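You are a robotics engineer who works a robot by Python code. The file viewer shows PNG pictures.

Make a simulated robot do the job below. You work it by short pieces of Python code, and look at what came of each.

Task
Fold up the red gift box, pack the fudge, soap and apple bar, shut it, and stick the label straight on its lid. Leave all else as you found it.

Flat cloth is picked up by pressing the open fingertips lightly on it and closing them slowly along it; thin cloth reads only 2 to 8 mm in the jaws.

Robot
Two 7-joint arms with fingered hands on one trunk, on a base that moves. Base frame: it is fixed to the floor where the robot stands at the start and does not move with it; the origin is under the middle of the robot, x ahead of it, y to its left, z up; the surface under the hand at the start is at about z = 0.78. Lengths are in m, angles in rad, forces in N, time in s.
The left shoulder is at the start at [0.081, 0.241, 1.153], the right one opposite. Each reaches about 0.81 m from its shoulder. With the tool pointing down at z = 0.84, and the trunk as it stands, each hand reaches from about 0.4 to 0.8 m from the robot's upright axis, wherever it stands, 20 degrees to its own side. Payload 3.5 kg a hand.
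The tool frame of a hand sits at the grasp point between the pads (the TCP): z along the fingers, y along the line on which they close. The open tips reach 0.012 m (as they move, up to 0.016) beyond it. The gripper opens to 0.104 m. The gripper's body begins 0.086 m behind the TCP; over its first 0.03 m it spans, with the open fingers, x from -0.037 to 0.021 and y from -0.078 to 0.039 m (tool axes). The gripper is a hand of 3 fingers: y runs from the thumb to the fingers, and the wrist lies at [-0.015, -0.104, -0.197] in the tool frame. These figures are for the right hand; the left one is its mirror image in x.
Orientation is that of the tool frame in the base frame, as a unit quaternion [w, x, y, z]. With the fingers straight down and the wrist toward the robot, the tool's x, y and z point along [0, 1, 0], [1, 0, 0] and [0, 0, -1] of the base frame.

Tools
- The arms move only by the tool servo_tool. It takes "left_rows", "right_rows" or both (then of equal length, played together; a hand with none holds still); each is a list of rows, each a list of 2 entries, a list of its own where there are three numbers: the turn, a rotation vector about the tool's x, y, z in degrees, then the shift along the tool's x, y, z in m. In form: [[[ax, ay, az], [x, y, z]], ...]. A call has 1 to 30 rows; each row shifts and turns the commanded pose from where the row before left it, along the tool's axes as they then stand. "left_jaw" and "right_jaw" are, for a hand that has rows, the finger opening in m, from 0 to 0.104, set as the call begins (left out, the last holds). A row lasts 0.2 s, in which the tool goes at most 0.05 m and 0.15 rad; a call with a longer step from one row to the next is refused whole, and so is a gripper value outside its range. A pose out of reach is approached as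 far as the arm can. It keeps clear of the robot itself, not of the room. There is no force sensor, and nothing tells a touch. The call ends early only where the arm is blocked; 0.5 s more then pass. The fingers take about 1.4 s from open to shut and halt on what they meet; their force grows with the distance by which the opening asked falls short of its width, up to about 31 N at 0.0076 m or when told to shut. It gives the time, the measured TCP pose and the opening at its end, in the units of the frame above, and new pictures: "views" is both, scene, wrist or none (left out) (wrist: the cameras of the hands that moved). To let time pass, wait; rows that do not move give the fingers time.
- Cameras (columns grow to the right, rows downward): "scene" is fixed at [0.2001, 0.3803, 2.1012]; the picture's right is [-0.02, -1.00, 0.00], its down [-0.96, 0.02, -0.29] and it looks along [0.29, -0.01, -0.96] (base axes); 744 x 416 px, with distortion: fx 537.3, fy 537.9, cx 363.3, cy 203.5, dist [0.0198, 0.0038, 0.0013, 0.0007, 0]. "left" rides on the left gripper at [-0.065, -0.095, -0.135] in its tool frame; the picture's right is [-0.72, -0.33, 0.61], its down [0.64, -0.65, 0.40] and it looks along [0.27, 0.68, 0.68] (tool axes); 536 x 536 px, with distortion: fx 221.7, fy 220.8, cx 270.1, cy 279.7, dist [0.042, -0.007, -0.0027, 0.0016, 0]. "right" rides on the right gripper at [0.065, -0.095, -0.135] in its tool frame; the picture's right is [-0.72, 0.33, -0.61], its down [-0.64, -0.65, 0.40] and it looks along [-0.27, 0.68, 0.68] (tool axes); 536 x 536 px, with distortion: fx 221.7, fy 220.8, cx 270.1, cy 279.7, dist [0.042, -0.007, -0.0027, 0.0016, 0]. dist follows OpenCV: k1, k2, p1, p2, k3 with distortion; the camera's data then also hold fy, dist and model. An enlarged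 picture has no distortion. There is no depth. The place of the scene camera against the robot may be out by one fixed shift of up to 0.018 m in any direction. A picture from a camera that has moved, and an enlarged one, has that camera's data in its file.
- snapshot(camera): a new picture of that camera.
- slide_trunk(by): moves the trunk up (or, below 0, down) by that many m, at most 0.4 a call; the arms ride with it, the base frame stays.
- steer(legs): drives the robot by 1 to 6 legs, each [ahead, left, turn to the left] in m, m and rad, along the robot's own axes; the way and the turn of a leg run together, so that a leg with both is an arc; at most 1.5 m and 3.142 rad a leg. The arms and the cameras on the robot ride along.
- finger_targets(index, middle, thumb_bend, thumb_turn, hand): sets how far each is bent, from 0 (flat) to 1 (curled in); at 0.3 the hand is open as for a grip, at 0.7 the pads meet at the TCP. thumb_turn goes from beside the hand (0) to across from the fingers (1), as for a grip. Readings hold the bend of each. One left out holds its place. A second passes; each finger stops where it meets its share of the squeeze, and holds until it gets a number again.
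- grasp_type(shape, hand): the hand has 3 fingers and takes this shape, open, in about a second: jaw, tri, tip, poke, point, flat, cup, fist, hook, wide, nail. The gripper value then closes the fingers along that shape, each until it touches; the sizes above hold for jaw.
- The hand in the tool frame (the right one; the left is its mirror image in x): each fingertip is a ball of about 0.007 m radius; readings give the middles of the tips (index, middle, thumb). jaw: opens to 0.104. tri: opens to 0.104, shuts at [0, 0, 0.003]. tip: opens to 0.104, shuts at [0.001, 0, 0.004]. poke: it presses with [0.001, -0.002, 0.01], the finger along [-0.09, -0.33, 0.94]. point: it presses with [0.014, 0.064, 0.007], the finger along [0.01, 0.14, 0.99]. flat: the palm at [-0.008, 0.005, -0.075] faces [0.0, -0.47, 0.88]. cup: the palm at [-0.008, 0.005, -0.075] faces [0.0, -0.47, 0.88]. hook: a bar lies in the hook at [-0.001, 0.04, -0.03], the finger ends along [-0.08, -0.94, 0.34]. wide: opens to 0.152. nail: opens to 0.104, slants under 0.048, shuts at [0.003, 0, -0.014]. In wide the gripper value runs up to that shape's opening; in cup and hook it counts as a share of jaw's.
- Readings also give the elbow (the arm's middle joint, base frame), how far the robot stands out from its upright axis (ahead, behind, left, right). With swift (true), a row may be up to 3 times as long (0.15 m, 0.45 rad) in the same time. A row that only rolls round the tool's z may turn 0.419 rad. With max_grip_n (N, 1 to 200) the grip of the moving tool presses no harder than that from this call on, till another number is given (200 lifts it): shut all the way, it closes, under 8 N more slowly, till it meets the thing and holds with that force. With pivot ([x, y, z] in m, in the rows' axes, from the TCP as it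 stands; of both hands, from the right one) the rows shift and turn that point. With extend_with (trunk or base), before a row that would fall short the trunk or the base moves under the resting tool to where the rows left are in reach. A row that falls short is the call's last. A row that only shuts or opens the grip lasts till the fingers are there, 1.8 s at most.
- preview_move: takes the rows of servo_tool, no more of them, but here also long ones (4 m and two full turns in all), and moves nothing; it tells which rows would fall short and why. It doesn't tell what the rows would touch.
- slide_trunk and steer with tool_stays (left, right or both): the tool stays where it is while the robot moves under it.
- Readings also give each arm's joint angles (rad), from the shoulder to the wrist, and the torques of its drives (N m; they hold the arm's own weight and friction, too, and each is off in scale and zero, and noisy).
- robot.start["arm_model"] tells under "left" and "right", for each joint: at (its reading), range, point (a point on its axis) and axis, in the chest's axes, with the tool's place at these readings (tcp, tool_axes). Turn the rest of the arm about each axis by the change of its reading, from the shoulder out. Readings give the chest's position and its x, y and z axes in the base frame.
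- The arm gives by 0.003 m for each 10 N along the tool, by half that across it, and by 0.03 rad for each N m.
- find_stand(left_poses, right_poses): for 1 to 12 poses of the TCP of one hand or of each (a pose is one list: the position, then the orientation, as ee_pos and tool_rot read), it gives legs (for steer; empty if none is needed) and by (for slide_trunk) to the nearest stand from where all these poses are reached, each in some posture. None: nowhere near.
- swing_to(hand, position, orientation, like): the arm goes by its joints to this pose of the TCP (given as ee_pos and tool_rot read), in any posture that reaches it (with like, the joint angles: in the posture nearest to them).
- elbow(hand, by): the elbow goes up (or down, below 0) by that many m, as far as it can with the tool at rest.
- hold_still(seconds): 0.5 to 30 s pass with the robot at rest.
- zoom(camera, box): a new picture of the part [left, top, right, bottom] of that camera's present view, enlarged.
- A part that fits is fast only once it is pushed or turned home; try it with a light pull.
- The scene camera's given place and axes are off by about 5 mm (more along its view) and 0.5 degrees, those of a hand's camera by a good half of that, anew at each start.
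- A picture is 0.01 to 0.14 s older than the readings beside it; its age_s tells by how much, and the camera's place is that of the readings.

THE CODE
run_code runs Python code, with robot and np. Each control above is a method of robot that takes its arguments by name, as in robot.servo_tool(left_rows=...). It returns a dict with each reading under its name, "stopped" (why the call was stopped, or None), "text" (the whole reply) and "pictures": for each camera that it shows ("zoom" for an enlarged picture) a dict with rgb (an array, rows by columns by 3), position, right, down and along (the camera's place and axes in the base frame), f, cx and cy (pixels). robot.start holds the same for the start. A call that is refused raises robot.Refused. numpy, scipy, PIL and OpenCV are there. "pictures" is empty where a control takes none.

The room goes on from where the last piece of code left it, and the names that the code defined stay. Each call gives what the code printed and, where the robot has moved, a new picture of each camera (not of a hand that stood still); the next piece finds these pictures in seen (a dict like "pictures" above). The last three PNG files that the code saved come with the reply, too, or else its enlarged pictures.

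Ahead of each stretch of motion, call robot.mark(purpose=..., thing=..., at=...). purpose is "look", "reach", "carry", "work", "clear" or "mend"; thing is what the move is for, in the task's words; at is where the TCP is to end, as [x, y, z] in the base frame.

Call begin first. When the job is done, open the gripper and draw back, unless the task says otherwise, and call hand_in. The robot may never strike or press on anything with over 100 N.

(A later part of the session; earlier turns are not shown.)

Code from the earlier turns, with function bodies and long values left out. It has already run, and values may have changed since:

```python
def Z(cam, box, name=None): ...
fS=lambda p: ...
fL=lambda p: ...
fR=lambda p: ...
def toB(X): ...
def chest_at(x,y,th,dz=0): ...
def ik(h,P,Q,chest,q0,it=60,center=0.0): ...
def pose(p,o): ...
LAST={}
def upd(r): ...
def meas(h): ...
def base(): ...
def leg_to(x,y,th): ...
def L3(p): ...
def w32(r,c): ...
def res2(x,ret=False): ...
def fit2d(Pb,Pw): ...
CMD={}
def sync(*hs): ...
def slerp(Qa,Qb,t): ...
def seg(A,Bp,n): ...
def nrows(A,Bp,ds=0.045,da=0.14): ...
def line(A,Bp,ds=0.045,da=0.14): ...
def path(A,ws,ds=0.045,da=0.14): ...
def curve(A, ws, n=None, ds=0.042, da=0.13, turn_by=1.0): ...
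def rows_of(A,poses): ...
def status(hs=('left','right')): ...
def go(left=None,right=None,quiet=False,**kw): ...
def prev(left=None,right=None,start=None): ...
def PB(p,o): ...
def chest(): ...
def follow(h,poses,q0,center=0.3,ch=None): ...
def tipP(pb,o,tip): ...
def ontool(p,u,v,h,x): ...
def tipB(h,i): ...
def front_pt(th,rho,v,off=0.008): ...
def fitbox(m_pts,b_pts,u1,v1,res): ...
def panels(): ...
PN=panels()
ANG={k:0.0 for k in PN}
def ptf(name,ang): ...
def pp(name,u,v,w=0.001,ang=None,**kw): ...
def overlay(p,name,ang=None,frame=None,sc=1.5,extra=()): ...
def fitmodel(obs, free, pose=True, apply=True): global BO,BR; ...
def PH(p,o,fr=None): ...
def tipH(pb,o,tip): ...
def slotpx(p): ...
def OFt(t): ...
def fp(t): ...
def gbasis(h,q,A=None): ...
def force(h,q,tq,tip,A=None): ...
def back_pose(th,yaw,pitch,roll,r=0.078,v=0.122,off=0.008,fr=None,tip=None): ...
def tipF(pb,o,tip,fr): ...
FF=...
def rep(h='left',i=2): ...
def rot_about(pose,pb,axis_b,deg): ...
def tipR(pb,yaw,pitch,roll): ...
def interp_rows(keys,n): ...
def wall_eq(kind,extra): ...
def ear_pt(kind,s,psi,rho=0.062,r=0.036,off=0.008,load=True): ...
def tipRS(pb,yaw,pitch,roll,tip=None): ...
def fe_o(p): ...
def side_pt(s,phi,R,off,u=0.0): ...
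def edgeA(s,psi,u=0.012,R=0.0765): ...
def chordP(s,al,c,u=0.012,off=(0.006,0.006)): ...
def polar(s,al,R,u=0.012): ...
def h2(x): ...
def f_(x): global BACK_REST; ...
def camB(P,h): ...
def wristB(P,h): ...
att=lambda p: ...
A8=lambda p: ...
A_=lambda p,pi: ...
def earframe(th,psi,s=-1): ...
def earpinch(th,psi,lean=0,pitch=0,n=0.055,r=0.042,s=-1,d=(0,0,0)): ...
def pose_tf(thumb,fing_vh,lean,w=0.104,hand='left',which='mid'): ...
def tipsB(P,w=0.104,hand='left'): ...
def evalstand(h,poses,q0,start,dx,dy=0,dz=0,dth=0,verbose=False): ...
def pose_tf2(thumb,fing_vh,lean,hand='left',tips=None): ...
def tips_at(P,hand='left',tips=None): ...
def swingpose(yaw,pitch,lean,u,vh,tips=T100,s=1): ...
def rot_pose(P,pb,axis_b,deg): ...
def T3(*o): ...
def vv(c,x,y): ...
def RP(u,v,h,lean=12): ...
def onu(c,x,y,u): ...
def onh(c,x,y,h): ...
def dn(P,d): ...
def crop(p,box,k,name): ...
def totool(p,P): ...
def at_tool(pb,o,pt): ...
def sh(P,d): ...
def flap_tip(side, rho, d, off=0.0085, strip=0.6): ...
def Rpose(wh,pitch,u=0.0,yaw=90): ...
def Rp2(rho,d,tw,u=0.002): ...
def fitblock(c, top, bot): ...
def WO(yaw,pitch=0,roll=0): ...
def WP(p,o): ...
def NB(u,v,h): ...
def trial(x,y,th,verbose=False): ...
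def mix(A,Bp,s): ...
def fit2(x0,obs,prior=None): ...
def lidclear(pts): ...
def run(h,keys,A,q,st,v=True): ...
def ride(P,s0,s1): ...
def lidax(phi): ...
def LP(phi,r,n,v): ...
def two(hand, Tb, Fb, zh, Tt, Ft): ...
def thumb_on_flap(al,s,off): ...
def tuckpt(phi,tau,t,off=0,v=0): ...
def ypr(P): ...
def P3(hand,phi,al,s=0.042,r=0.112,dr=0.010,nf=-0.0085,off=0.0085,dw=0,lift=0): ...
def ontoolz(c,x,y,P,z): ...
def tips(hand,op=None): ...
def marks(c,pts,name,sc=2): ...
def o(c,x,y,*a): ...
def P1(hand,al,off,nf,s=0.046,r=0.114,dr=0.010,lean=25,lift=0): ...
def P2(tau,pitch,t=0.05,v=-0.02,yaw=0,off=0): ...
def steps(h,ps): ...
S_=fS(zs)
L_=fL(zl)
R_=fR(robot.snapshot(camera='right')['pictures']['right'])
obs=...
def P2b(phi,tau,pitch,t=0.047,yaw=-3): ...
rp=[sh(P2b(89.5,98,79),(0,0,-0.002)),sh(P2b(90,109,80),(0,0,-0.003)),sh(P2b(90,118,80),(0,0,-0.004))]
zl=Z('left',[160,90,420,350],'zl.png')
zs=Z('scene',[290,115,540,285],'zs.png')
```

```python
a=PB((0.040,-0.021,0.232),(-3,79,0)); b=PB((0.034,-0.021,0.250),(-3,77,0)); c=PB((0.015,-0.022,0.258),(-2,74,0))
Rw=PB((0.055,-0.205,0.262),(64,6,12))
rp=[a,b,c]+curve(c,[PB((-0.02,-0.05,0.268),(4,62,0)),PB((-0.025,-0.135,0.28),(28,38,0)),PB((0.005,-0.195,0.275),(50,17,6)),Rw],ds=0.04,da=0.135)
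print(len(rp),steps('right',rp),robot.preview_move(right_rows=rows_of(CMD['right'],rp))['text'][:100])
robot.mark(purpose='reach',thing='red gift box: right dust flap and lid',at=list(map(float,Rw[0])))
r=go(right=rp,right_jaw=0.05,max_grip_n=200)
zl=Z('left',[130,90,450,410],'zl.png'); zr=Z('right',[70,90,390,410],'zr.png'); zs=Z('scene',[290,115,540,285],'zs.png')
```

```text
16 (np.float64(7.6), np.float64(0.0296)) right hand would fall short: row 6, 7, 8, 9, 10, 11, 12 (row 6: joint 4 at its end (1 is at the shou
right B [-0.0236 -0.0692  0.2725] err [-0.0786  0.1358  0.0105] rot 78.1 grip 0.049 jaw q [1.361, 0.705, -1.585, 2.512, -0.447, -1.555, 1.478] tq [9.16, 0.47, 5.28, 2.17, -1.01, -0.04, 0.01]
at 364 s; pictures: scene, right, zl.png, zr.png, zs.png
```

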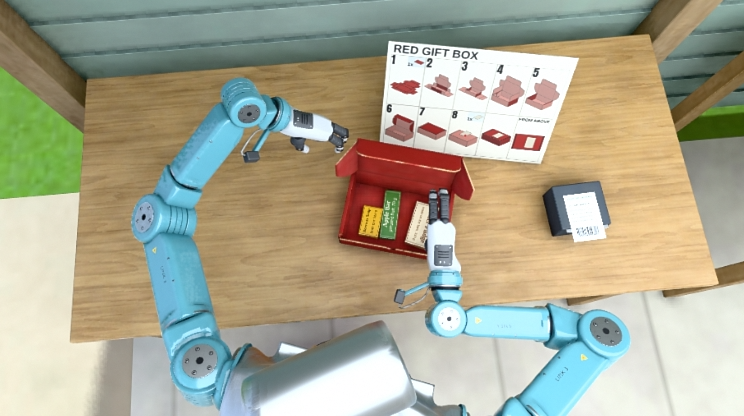

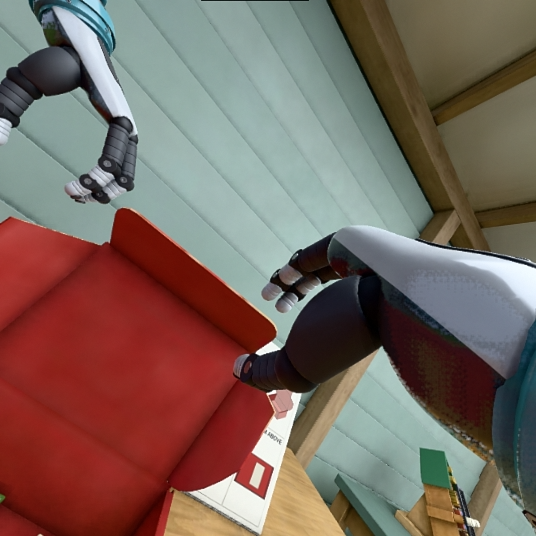

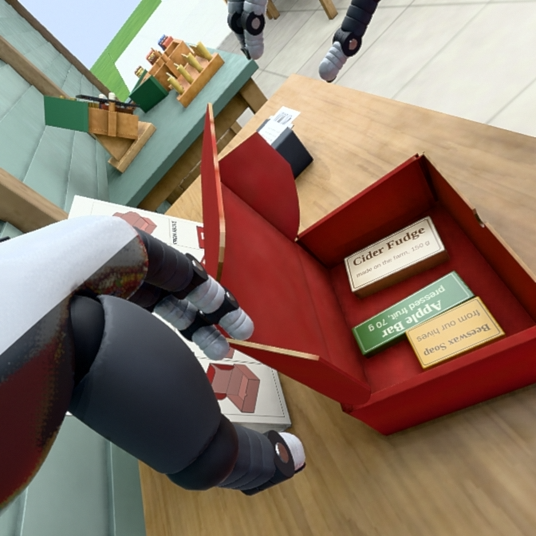

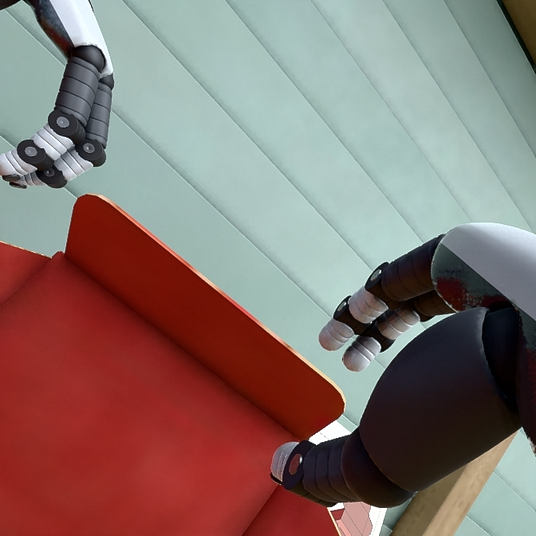

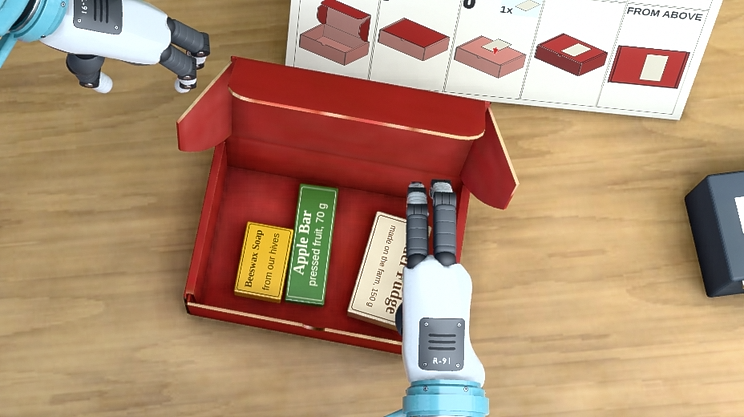

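```python
sync('right')
S_=fS(zs); L_=fL(zl); R_=fR(zr)
ANG.update(lid=2,tuck=55)
obs=[(S_,177,122,'dustL',0.288,0.1837,0),(S_,178,151,'dustL',0.229,0.1837,0),(S_,519,183,'dustR',0.288,-0.1837,0),(S_,505,210,'dustR',0.229,-0.1837,0),(S_,232,56,'lid',0.3187,0.115,0),(S_,489,103,'lid',0.3187,-0.115,0),
     (S_,184,301,'sideL',-0.0825,0.2043,-0.001),(S_,188,306,'front',-0.1595,0.123,0),
     (L_,421,153,'front',-0.1595,-0.123,0),(L_,388,435,'base',0.0825,0.1262,0),(L_,319,357,'dustL',0.288,0.1837,0),(L_,256,132,'dustR',0.288,-0.1837,0),(L_,292,168,'dustR',0.229,-0.1837,0),
     (R_,57,253,'lid',0.3187,0.115,0),(R_,105,198,'tuck',0.3907,0.09,0),(S_,465,139,'tuck',0.3907,-0.09,0)]
fitmodel(obs,['lid','tuck','dustL','dustR'])
overlay(S_,'o1.png'); overlay(L_,'o2.png',sc=1.8)
PHI0=180-ANG['back']-ANG['lid']; print(PHI0)
def ok(**kw):
    t=robot.preview_move(**{h+'_rows':rows_of(CMD[h],p) for h,p in kw.items()})['text']
    good=t.startswith('every row'); 
    if not good: print(t[:400])
    for h,p in kw.items():
        a,b=steps(h,p)
        if a>8.55 or b>0.05: print('step too long',h,a,b); good=False
    return good
Rw=PB((0.06,-0.205,0.262),(64,6,12))
rp=curve(CMD['right'],[PB((-0.008,-0.095,0.287),(15,36,0)),PB((0.008,-0.155,0.287),(36,19,3)),Rw],ds=0.04,da=0.135)
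print(len(rp),ok(right=rp))
```

```text
shift [ 0.0033 -0.0014] turn 0.74 {'lid': -0.3, 'tuck': 56.7, 'dustL': 55.6, 'dustR': 58.3} res mm [1.7 0.8 1.6 2.  1.9 1.7 2.7 1.4 2.4 3.3 1.8 1.6 4.9 2.1 2.2 3.6]
BO [0.5355 0.2855 0.781 ] heading -11.83
95.0835008577549
11 True
at 364 s; pictures: scene, o1.png, o2.png
```

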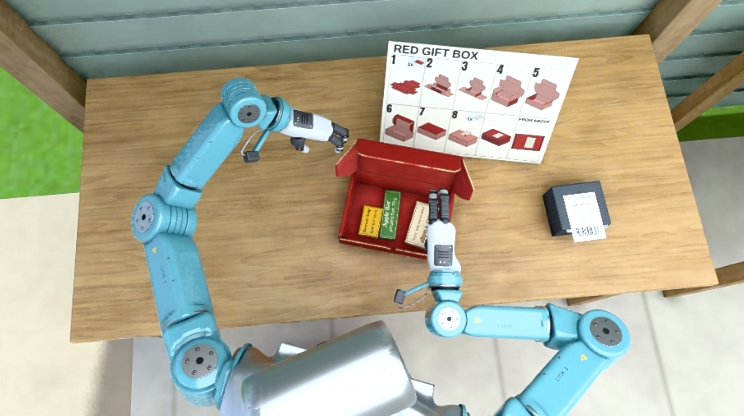

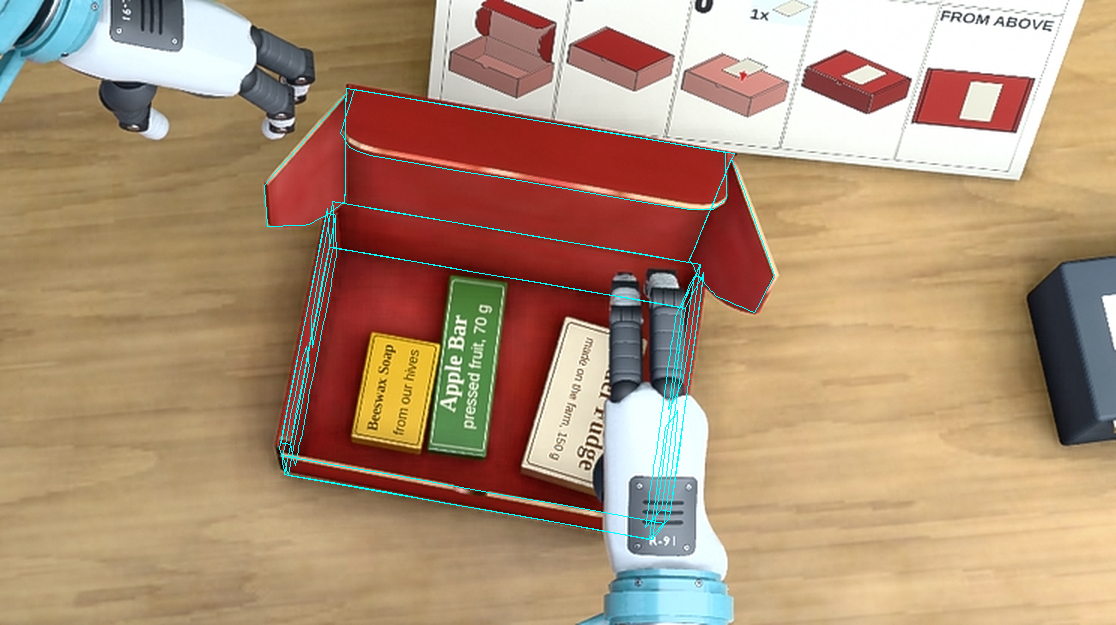

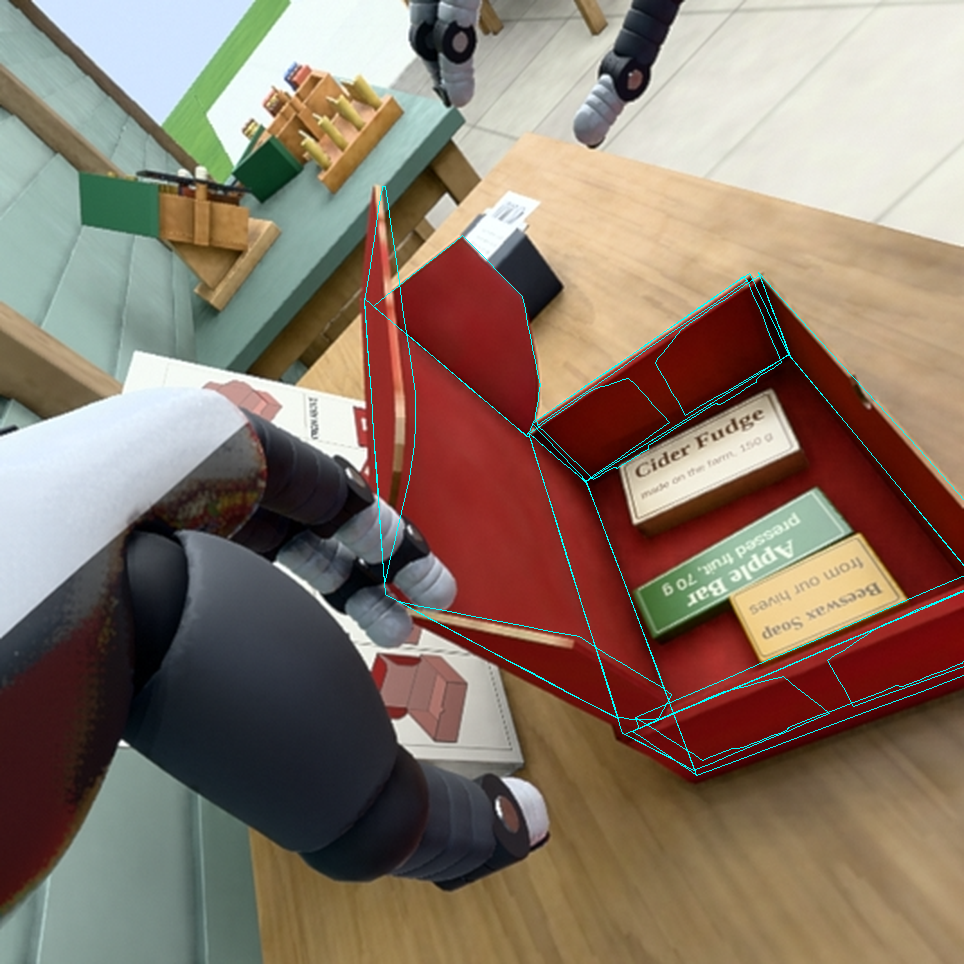

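```python
def back(P,d): return (P[0]-P[1][:,2]*d,P[1])
PRE={h:P3(h,PHI0,56,off=0.021,nf=-0.019) for h in ('left','right')}
APR={h:back(PRE[h],0.045) for h in PRE}
for h in PRE:
    print(h,np.round(toB(APR[h][0]),3),ypr(APR[h]),[np.round(toB(APR[h][0]+APR[h][1]@t),3).tolist() for t in tips(h)[:2]])
rp=curve(CMD['right'],[PB((-0.008,-0.095,0.287),(15,36,0)),PB((0.008,-0.16,0.285),(36,19,4)),PB((0.07,-0.19,0.258),(58,8,20)),APR['right']],ds=0.04,da=0.135)
lp=curve(CMD['left'],[PB((0.09,0.185,0.252),(-68,7,-18)),APR['left']],n=6)
print(np.round(toB(CMD['left'][0]),3),ypr(CMD['left']))
lp=[CMD['left']]*(len(rp)-len(lp))+lp
rp+=seg(rp[-1],PRE['right'],2); lp+=seg(lp[-1],PRE['left'],2)
later={h:[P3(h,PHI0,100),P3(h,65,100),P3(h,33,100)] for h in PRE}
print(len(rp),ok(left=lp,right=rp))
print(robot.preview_move(left_rows=rows_of(CMD['left'],[APR['left'],PRE['left']]+later['left']),right_rows=rows_of(CMD['right'],[rp[4],APR['right']]+later['right']))['text'][:300])
```

```text
left [0.113 0.152 0.235] [-50.   7. -32.] [[0.091, 0.175, 0.229], [0.139, 0.131, 0.231]]
right [ 0.113 -0.152  0.235] [50.  7. 32.] [[0.091, -0.175, 0.229], [0.139, -0.131, 0.231]]
[0.062 0.185 0.262] [-77.   6.   0.]
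15 True
right hand would fall short: row 1 (row 1: joint 4 at its end (1 is at the shoulder); short by 0.066 m and 0.576 rad; another posture of the arm reaches the last pose; with extend_with the robot looks for a place from which the rows are in reach)
left fingertips at the last pose, as now bent (base f
at 364 s; pictures: scene
```

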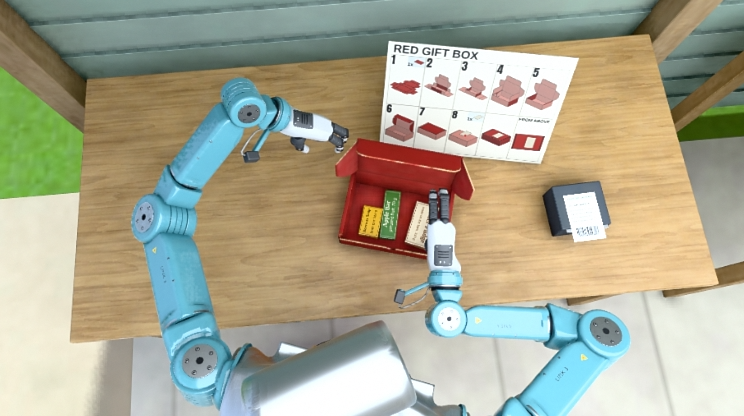

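```python
def hand_spheres(hand,op):
    m=1 if hand=='right' else -1; y=op/2+0.007; S=[]
    for nm,x in (('i',0.006),('m',-0.011)):
        pts=[((y,0.004),0.007),((y+0.011,-0.006),0.008),((y+0.02-0.1*y,-0.030),0.0095),((0.5*y+0.022,-0.052),0.009),((0.034,-0.074),0.010)]
        S+=[(nm+str(k),np.array([m*x*(1+0.1*k),p[0],p[1]]),r_) for k,(p,r_) in enumerate(pts)]
    S+=[('t0',np.array([0,-y,0.003]),0.007),('t1',np.array([0,-y-0.006,-0.013]),0.0085),('t2',np.array([m*0.003,-0.5*y-0.024,-0.045]),0.011),('t3',np.array([m*0.005,-0.04,-0.075]),0.015)]
    for x in (-0.014,0.008):
        for (yy,zz) in ((0.022,-0.085),(-0.005,-0.098),(-0.035,-0.115),(-0.06,-0.135)): S.append(('p',np.array([m*x,yy,zz]),0.015))
    S.append(('cam',np.array([m*0.065,-0.095,-0.135]),0.02)); S.append(('wr',np.array([-m*0.015,-0.104,-0.197]),0.042))
    return S
def panel_pts(names,ang):
    out={}
    from matplotlib.path import Path as MP
    return out
import cv2
GR={}
for nme in ['lid','tuck','dustL','dustR','sideL','sideR','inL','inR','front','back']:
    poly=np.array(PN[nme][2],np.float32); pts=[]
    for a in np.arange(poly[:,0].min(),poly[:,0].max()+1e-6,0.003):
        for b in np.arange(poly[:,1].min(),poly[:,1].max()+1e-6,0.003):
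            if cv2.pointPolygonTest(poly*1000,(float(a*1000),float(b*1000)),False)>=0: pts.append((a,b))
    for p,q in zip(poly,np.roll(poly,-1,0)): pts+=[tuple(p+(q-p)*t) for t in np.linspace(0,1,30)]
    GR[nme]=np.array(pts)
def cloud(**kw):
    out={}
    for nme,g in GR.items():
        o_=np.array(pp(nme,0,0,0,**kw)); ex=np.array(pp(nme,1,0,0,**kw))-o_; ey=np.array(pp(nme,0,1,0,**kw))-o_
        out[nme]=o_+g[:,:1]*ex+g[:,1:]*ey
    return out
def clear(hand,P,op,cl,top=2):
    res=[]
    for nm,c,r_ in hand_spheres(hand,op):
        q=toB(P[0]+P[1]@c)
        for k,pts in cl.items(): res.append((round(float(np.min(np.linalg.norm(pts-q,axis=1))-r_-0.00115),4),nm,k))
    res.sort(); return res[:top]
cl=cloud()
for h,ps in (('right',rp),('left',lp[-8:])):
    print(h,[clear(h,P,0.05,cl,1)[0] for P in ps])
for phi,al in [(PHI0,60),(PHI0,80),(PHI0,100),(75,100),(55,100),(33,100)]:
    c2=cloud(lid=180-ANG['back']-phi,dustL=al,dustR=al); print(phi,al,clear('right',P3('right',phi,al),0.05,c2,6))
```

```text
right [(0.0385, 'm0', 'tuck'), (0.0313, 'm0', 'tuck'), (0.0257, 'm0', 'tuck'), (0.024, 'i0', 'tuck'), (0.0242, 'i0', 'tuck'), (0.0274, 'i0', 'tuck'), (0.0335, 'i1', 'tuck'), (0.0369, 'i1', 'tuck'), (0.0381, 'i1', 'tuck'), (0.0389, 'i1', 'tuck'), (0.0392, 'i1', 'tuck'), (0.0312, 'i0', 'dustR'), (0.017, 'i0', 'lid'), (0.0095, 'i0', 'lid'), (0.0036, 'i0', 'lid')]
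left [(0.0276, 'i1', 'tuck'), (0.0303, 'i1', 'tuck'), (0.0319, 'i1', 'tuck'), (0.0277, 'i0', 'lid'), (0.0194, 'i0', 'lid'), (0.017, 'i0', 'lid'), (0.0094, 'i0', 'lid'), (0.0036, 'i0', 'lid')]
95.0835008577549 60 [(-0.0067, 'i0', 'lid'), (-0.0008, 't0', 'dustR'), (0.0008, 'i1', 'lid'), (0.0059, 'm0', 'lid'), (0.0077, 't1', 'dustR'), (0.0086, 'i2', 'lid')]
95.0835008577549 80 [(-0.006, 'i0', 'lid'), (-0.0009, 't0', 'dustR'), (0.0027, 'i1', 'lid'), (0.0049, 'm0', 'lid'), (0.009, 't1', 'dustR'), (0.0103, 'i2', 'lid')]
95.0835008577549 100 [(-0.0057, 'i0', 'lid'), (-0.001, 't0', 'dustR'), (0.0034, 'i1', 'lid'), (0.0046, 'm0', 'lid'), (0.0094, 't1', 'dustR'), (0.0106, 'i2', 'lid')]
75 100 [(-0.0049, 'i0', 'lid'), (-0.001, 't0', 'dustR'), (0.004, 'm0', 'lid'), (0.005, 'i1', 'lid'), (0.011, 't1', 'dustR'), (0.0151, 'i2', 'lid')]
55 100 [(-0.0044, 'i0', 'lid'), (-0.001, 't0', 'dustR'), (0.0033, 'm0', 'lid'), (0.0072, 'i1', 'lid'), (0.0123, 't1', 'dustR'), (0.0156, 'm1', 'lid')]
33 100 [(-0.0028, 'i0', 'lid'), (-0.001, 't0', 'dustR'), (0.0018, 'm0', 'lid'), (0.0098, 'i1', 'lid'), (0.0131, 't1', 'dustR'), (0.0145, 't0', 'inR')]
at 364 s; pictures: none, as the robot has not moved
```

```python
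assert ok(left=lp,right=rp)
robot.mark(purpose='reach',thing='red gift box: dust flaps and lid',at=list(map(float,PRE['right'][0])))
r=go(left=lp,right=rp,left_jaw=0.05,right_jaw=0.05)
print(LAST['left_fingertips'],LAST['right_fingertips'])
zl=Z('left',[190,170,450,430],'zl.png'); zr=Z('right',[90,180,350,440],'zr.png'); overlay(fL(zl),'o1.png',sc=1.8); overlay(fR(zr),'o2.png',sc=1.8)
zs=Z('scene',[290,115,540,285],'zs.png')
```

```text
left B [0.0966 0.1331 0.1982] err [-0.001   0.0005  0.0006] rot 0.2 grip 0.0495 jaw q [1.295, 0.564, -0.794, 1.166, 1.752, -1.3, -0.25] tq [14.26, 1.45, 4.54, 2.22, 0.62, 0.38, 0.06]
right B [ 0.0967 -0.1299  0.1965] err [-0.001   0.0027 -0.0011] rot 0.3 grip 0.049 jaw q [1.588, 0.422, -1.295, 0.71, 2.22, -1.319, -0.632] tq [16.25, 0.46, 4.48, 2.05, 0.73, 0.15, 0.0]
[[-0.0064, 0.0316, 0.0039], [0.0117, 0.0315, 0.0034], [-0.0008, -0.033, 0.0027]] [[0.0064, 0.032, 0.0036], [-0.0114, 0.0317, 0.0038], [0.0007, -0.0333, 0.0032]]
at 369 s; pictures: scene, right, left, o1.png, o2.png, zs.png
```

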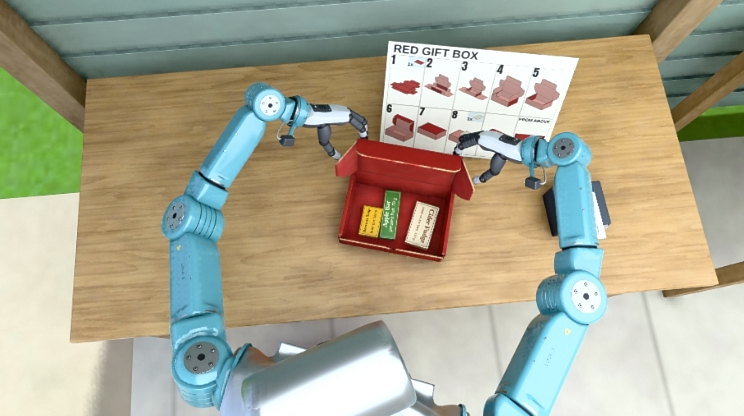

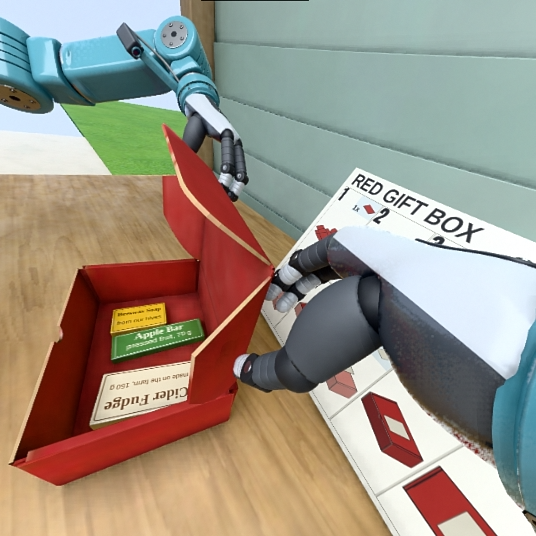

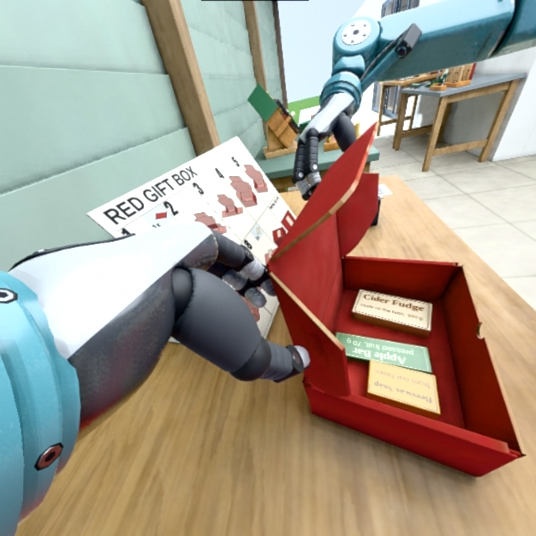

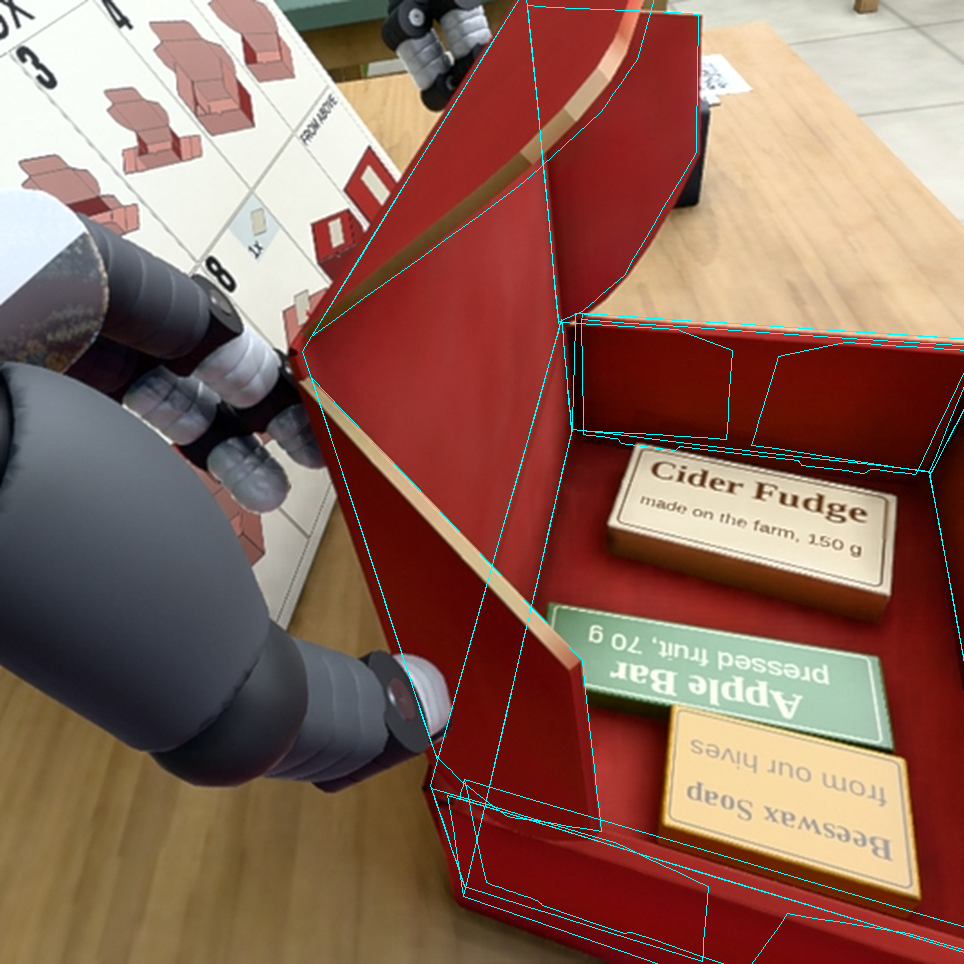

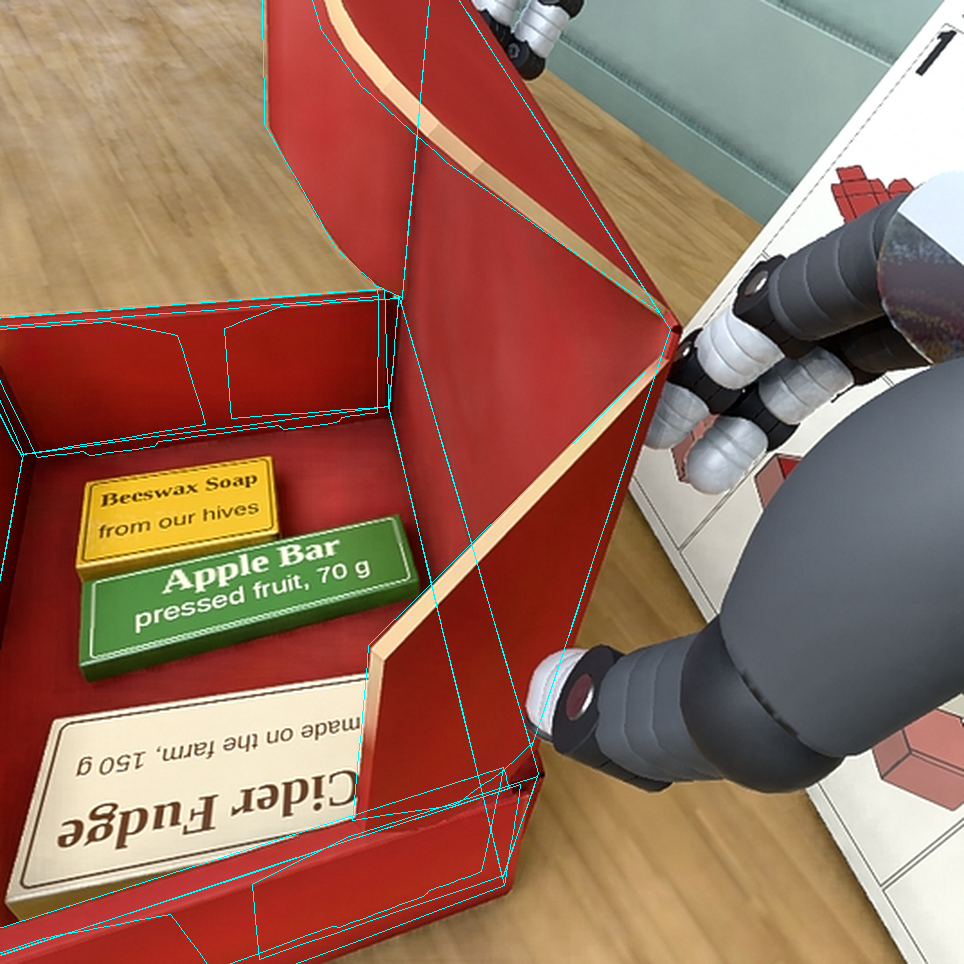

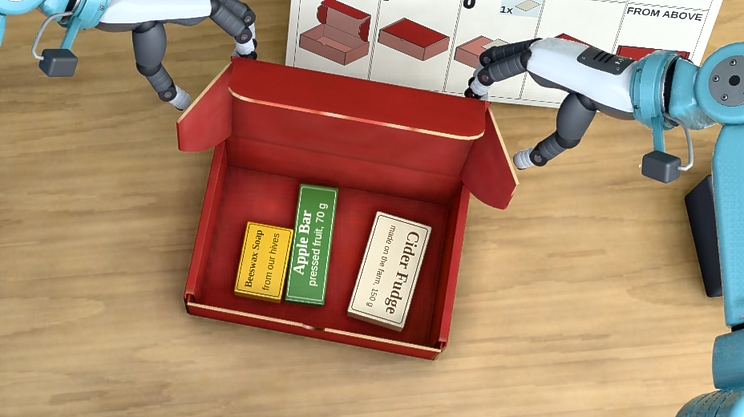

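```python
K=[(95,68,0.112,-0.016),(95,85,0.111,-0.015),(94,100,0.110,-0.014),(87,101,0.107,-0.0135),(79,101,0.105,-0.0135),(70,101,0.105,-0.013),(61,100,0.105,-0.013)]
ps={h:path(CMD[h],[P3(h,phi,al,r=r_,nf=nf) for phi,al,r_,nf in K],ds=0.03,da=0.147) for h in ('left','right')}
print(len(ps['left']),len(ps['right']))
assert ok(**ps)
robot.mark(purpose='work',thing='red gift box: shut the lid with the dust flaps inside',at=list(map(float,P3('right',33,100)[0])))
r=go(left=ps['left'],right=ps['right'])
print(FF('left'),FF('right'),LAST['left_grip_width'],LAST['right_grip_width'])
zl=Z('left',[230,230,470,470],'zl.png'); zr=Z('right',[70,230,310,470],'zr.png'); zs=Z('scene',[290,135,540,305],'zs.png')
```

```text
8 8
left B [0.0198 0.1042 0.1716] err [-0.0018  0.0016  0.0023] rot 0.3 grip 0.0506 jaw q [0.677, 0.815, -0.62, 1.852, 1.813, -0.552, -0.354] tq [8.67, 3.38, 4.32, 2.61, 0.46, 0.25, 0.0]
right B [ 0.0214 -0.1007  0.1694] err [-0.0002  0.0019  0.0001] rot 0.3 grip 0.0506 jaw q [1.021, 0.852, -1.011, 1.604, 2.407, -0.616, -0.829] tq [11.47, 2.47, 5.1, 2.97, 0.43, -0.15, 0.05]
[ 0.1 -2.1 -1.5] [-0.4  1.9 -1.2] 0.0506 0.0506
at 371 s; pictures: scene, right, left, zl.png, zr.png, zs.png
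```

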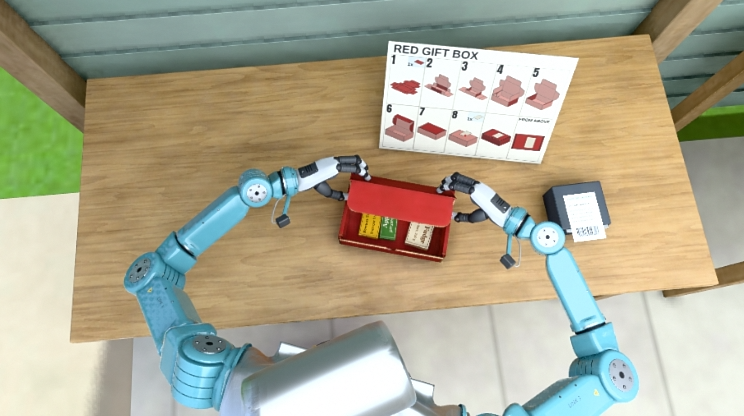

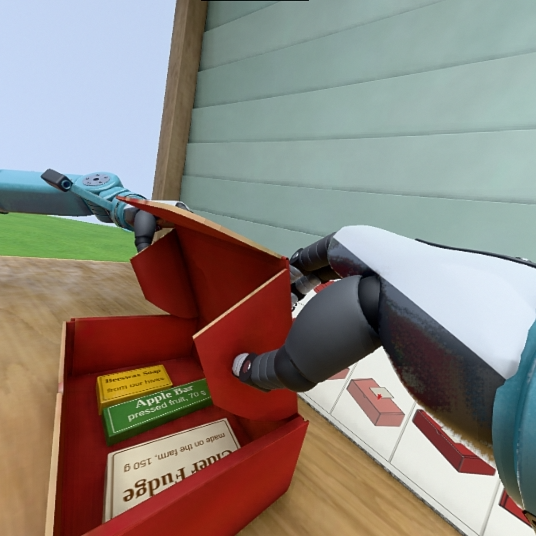

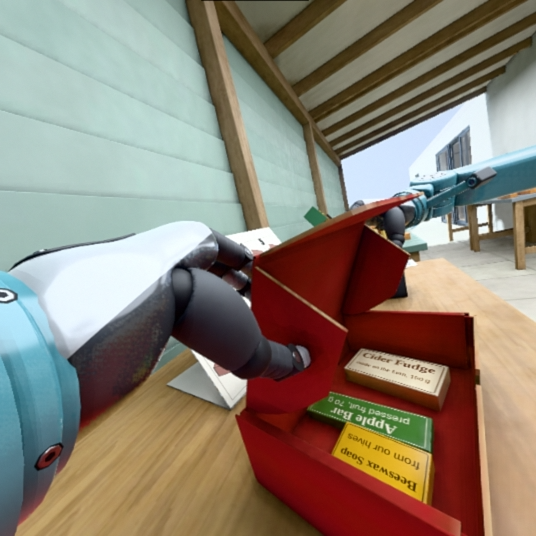

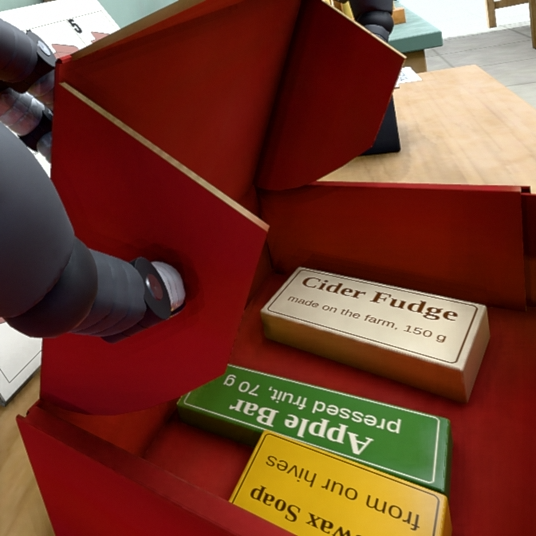

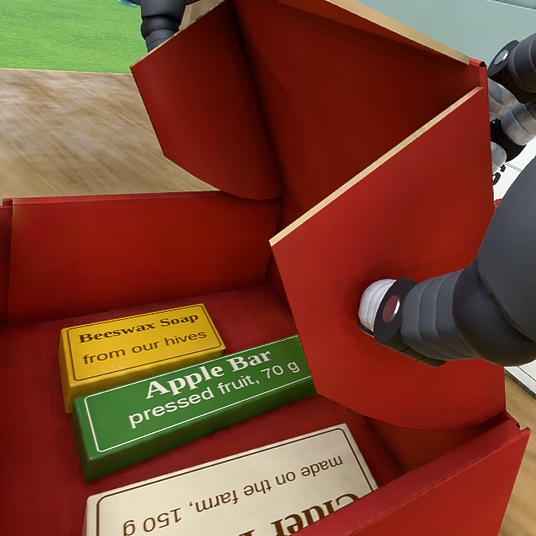

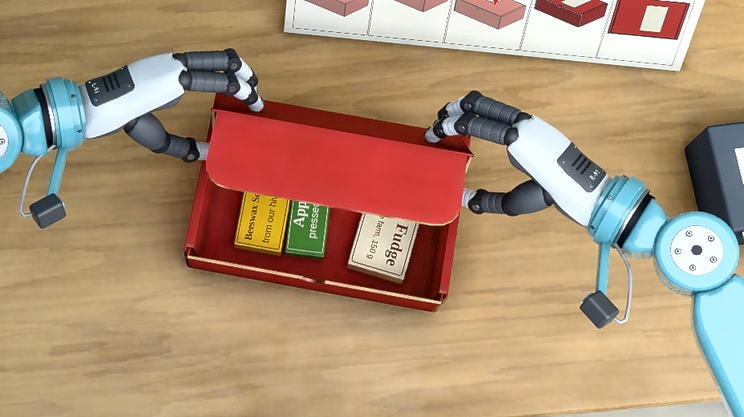

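```python
K=[(52,99,0.106,-0.013),(42,98,0.108,-0.0125),(33,97,0.110,-0.012)]
ps={h:path(CMD[h],[P3(h,phi,al,r=r_,nf=nf) for phi,al,r_,nf in K],ds=0.03,da=0.147) for h in ('left','right')}
assert ok(**ps)
r=go(left=ps['left'],right=ps['right'])
print(FF('left'),FF('right'),LAST['left_grip_width'],LAST['right_grip_width'])
zl=Z('left',[200,200,500,500],'zl.png'); zr=Z('right',[40,200,340,500],'zr.png'); zs=Z('scene',[290,135,540,305],'zs.png')
```

```text
left B [-0.0176  0.1048  0.1307] err [-0.0007  0.0001  0.0014] rot 0.3 grip 0.0499 jaw q [0.49, 0.55, -0.363, 1.553, 2.231, -1.049, -1.213] tq [8.09, 2.95, 2.97, 3.59, 0.69, -0.22, 0.03]
right B [-0.017  -0.1025  0.1281] err [-0.0001  0.0022 -0.0012] rot 0.5 grip 0.0495 jaw q [0.784, 0.606, -0.686, 1.25, 2.512, -1.211, -1.389] tq [11.46, 2.99, 3.91, 3.99, 0.72, -0.39, 0.08]
[-0.9 -0.9 -0.9] [-1.1  1.1 -0.2] 0.0499 0.0495
at 372 s; pictures: scene, right, left, zl.png, zr.png, zs.png
```

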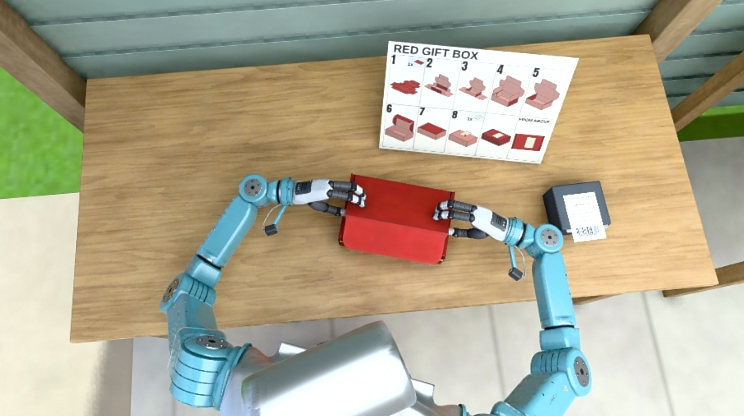

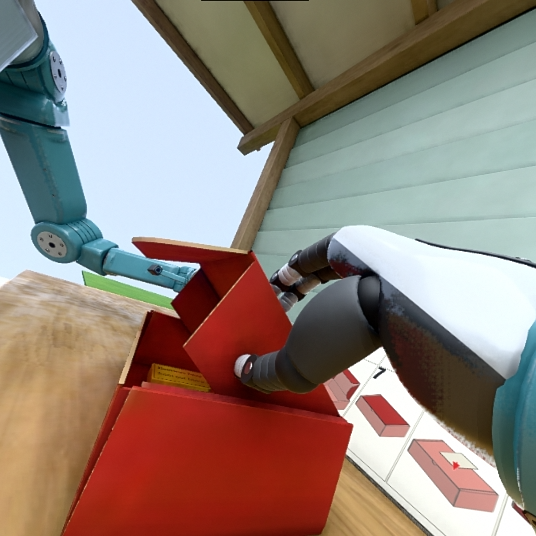

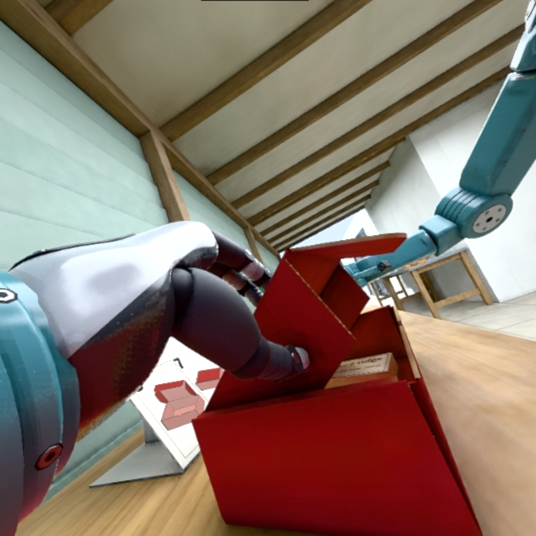

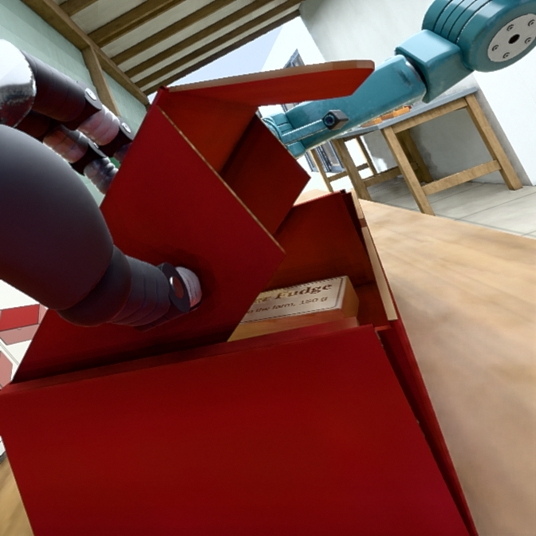

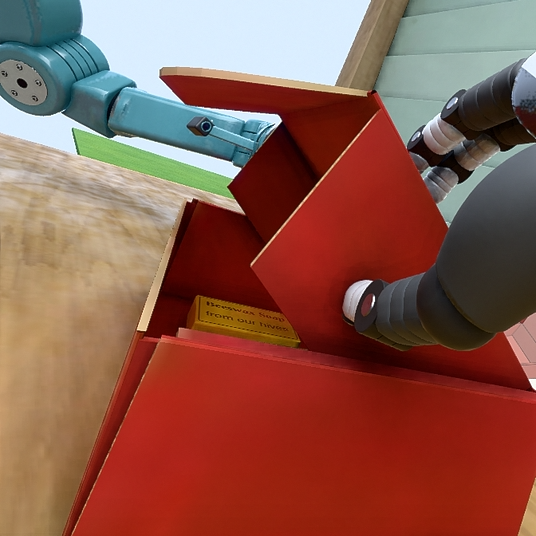

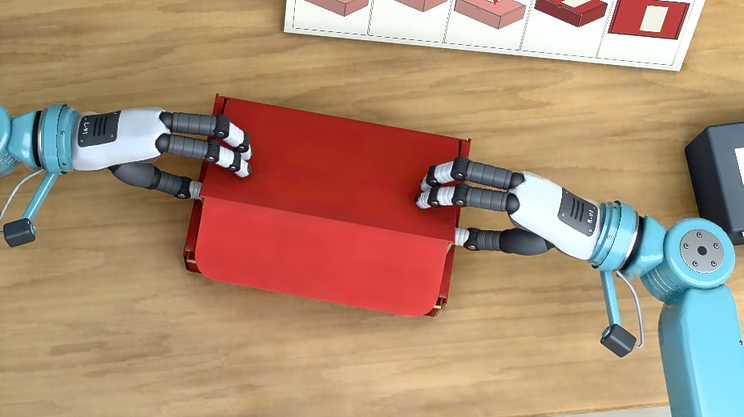

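```python
S_=fS(zs); L_=fL(zl); R_=fR(zr)
ANG.update(lid=62,dustL=96,dustR=96,tuck=53)
obs=[(R_,375,93,'lid',0.3187,-0.115,0),(R_,251,264,'dustR',0.288,-0.1837,0),(R_,160,72,'tuck',0.3907,-0.09,0),(R_,141,331,'front',-0.1595,-0.123,0),(R_,190,202,'front',-0.1595,0.123,0),
     (L_,161,89,'lid',0.3187,0.115,0),(L_,284,251,'dustL',0.288,0.1837,0),(L_,374,65,'tuck',0.3907,0.09,0),(L_,392,319,'front',-0.1595,0.123,0),(L_,354,192,'front',-0.1595,-0.123,0),
     (S_,217,95,'sideL',0.0825,0.2043,-0.001),(S_,470,139,'sideR',0.0825,-0.2043,-0.001)]
fitmodel(obs,['lid','tuck','dustL','dustR','front'])
PH=180-ANG['back']-ANG['lid']; print('phi',PH)
Tr,Mr,Fr=tips('right'); Tl,Ml,Fl=tips('left'); Il=np.array([-0.006,Ml[1],0.004]); Ir=np.array([0.006,Mr[1],0.004])
def P4(phi,tau,t=0.05,off=0.0082,lean=15,v0=-0.025):
    l=np.radians(lean); return two('right',tuckpt(phi,tau,t,off,v0),tuckpt(phi,tau,t,off,v0+0.065),(np.sin(l),0,-np.cos(l)),Tr,Mr)
R1=two('right',LP(PH,0.135,0.010,-0.132),LP(PH,0.135,-0.013,-0.072),(0,0.3,-1),Tr,Fr)
R2=two('right',LP(PH,0.162,-0.012,-0.085),LP(PH,0.162,-0.013,-0.02),(0.08,0,-1),Tr,Mr)
R3=P4(PH,ANG['tuck']+4)
def behind(h,gap): return 0.0825+(h-0.001)*np.tan(np.radians(90-ANG['back']))+0.0012+0.007+gap
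l=np.radians(-10)
L3=two('left',(behind(0.036,0.002),0.104,0.036),(behind(0.053,0.002),0.042,0.053),(np.sin(l),-0.27,-np.cos(l)),Tl,Il)
L2=sh(L3,(0.008,0.016,0.062)); L1=two('left',LP(PH,0.09,0.014,0.142),LP(PH,0.095,-0.018,0.086),(-0.15,-0.5,-0.8),Tl,Fl)
rp=curve(CMD['right'],[R1,R2,R3],ds=0.025,da=0.14)
lp=curve(CMD['left'],[L1,L2,L3],ds=0.035,da=0.14)
lp=[CMD['left']]*3+lp
cl=cloud()
print(len(rp),len(lp))
print('R',[clear('right',P,0.05,cl,1)[0] for P in rp]); print('L',[clear('left',P,0.05,cl,1)[0] for P in lp])
n=max(len(rp),len(lp)); rp+=[rp[-1]]*(n-len(rp)); lp+=[lp[-1]]*(n-len(lp))
print(ok(left=lp,right=rp),ypr(L3),np.round(wristB(L3,'left'),3),ypr(R3))
K4=[(PH,70,0.05),(PH-1,85,0.05),(PH-3,99,0.049),(25,100,0.046),(20,97,0.040)]
for k in K4:
    c2=cloud(lid=180-ANG['back']-k[0],tuck=k[1]); print(k,np.round(tuckpt(k[0],k[1],0.072),4),clear('right',P4(*k),0.05,c2,4))
```

```text
shift [-0.009   0.0001] turn -0.52 {'lid': 59.2, 'tuck': 52.7, 'dustL': 104.5, 'dustR': 101.1, 'front': 91.6} res mm [1.5 0.7 0.6 1.3 4.2 2.8 1.6 1.5 2.  4.1 2.7 3.9]
BO [0.5268 0.2874 0.781 ] heading -12.35
phi 35.56559076182794
12 12
R [(0.0005, 'i0', 'lid'), (0.0002, 'i0', 'lid'), (0.0, 'i0', 'lid'), (-0.0001, 'i0', 'lid'), (-0.0004, 'i0', 'lid'), (-0.0003, 'i0', 'lid'), (-0.0041, 't0', 'lid'), (0.0019, 't0', 'lid'), (0.0019, 't0', 'tuck'), (0.002, 't0', 'tuck'), (0.0005, 'm0', 'tuck'), (-0.0044, 'm0', 'tuck')]
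L [(-0.0003, 'i0', 'lid'), (-0.0003, 'i0', 'lid'), (-0.0003, 'i0', 'lid'), (0.0008, 'i0', 'lid'), (0.0022, 'i0', 'lid'), (0.0037, 'i0', 'lid'), (0.0058, 'i0', 'lid'), (0.0154, 't0', 'dustL'), (0.0166, 't0', 'lid'), (0.0172, 't0', 'lid'), (0.0063, 't0', 'back'), (-0.0017, 't2', 'back')]
True [-83.  15. -11.] [0.135 0.229 0.203] [100.  -2. -15.]
(35.56559076182794, 70, 0.05) [-0.1005  0.      0.1294] [(-0.0009, 'm0', 'tuck'), (-0.0007, 't0', 'tuck'), (0.0046, 'i0', 'tuck'), (0.0079, 'm1', 'tuck')]
(34.56559076182794, 85, 0.05) [-0.0885  0.      0.1123] [(-0.0009, 'm0', 'tuck'), (-0.0007, 't0', 'tuck'), (0.0068, 'm1', 'tuck'), (0.0088, 'i0', 'tuck')]
(32.56559076182794, 99, 0.049) [-0.0745  0.      0.0972] [(-0.0009, 'm0', 'tuck'), (-0.0007, 't0', 'tuck'), (0.005, 'm1', 'tuck'), (0.0068, 't1', 'tuck')]
(25, 100, 0.046) [-0.0745  0.      0.0752] [(-0.0009, 'm0', 'tuck'), (-0.0007, 't0', 'tuck'), (0.0039, 'm1', 'tuck'), (0.0048, 't1', 'tuck')]
(20, 97, 0.04) [-0.0774  0.      0.0617] [(-0.0009, 'm0', 'tuck'), (-0.0006, 't0', 'tuck'), (0.0036, 'm1', 'tuck'), (0.0043, 't1', 'tuck')]
at 372 s; pictures: scene
```

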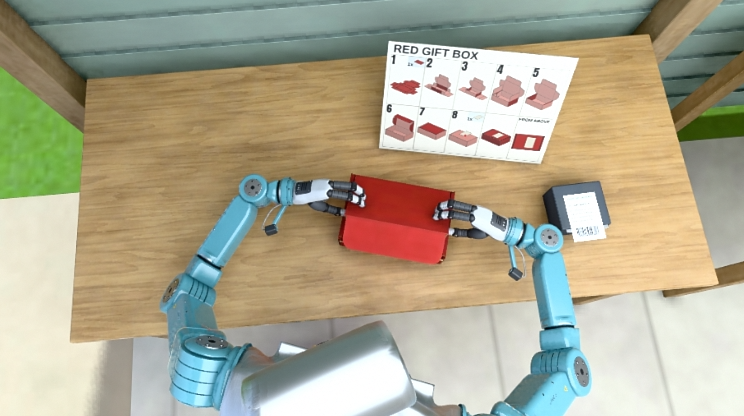

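```python
ANG['front']=86.8
Rf=fR(robot.snapshot(camera='right')['pictures']['right'])
obs=[(R_,375,93,'lid',0.3187,-0.115,0),(R_,251,264,'dustR',0.288,-0.1837,0),(R_,160,72,'tuck',0.3907,-0.09,0),(R_,141,331,'front',-0.1595,-0.123,0),(R_,161,337,'sideR',-0.0825,-0.2043,-0.001),(Rf,352,424,'sideR',0.0825,-0.2043,-0.001),
     (L_,161,89,'lid',0.3187,0.115,0),(L_,284,251,'dustL',0.288,0.1837,0),(L_,374,65,'tuck',0.3907,0.09,0),(L_,394,319,'front',-0.1595,0.123,0),(L_,374,326,'sideL',-0.0825,0.2043,-0.001),
     (S_,217,95,'sideL',0.0825,0.2043,-0.001),(S_,470,139,'sideR',0.0825,-0.2043,-0.001),(S_,184,251,'sideL',-0.0825,0.2043,-0.001),(S_,447,296,'sideR',-0.0825,-0.2043,-0.001)]
fitmodel(obs,['lid','tuck','dustL','dustR','front'])
overlay(R_,'o1.png',sc=1.8); overlay(L_,'o2.png',sc=1.8); overlay(S_,'o3.png')
```

```text
shift [ 0.0031 -0.    ] turn 0.34 {'lid': 60.2, 'tuck': 49.7, 'dustL': 108.5, 'dustR': 106.2, 'front': 88.6} res mm [4.6 3.7 1.4 1.  2.9 1.4 5.2 3.4 2.  1.8 3.5 1.6 0.4 3.6 6. ]
BO [0.5298 0.2867 0.781 ] heading -12.01
at 372 s; pictures: o1.png, o2.png, o3.png
```

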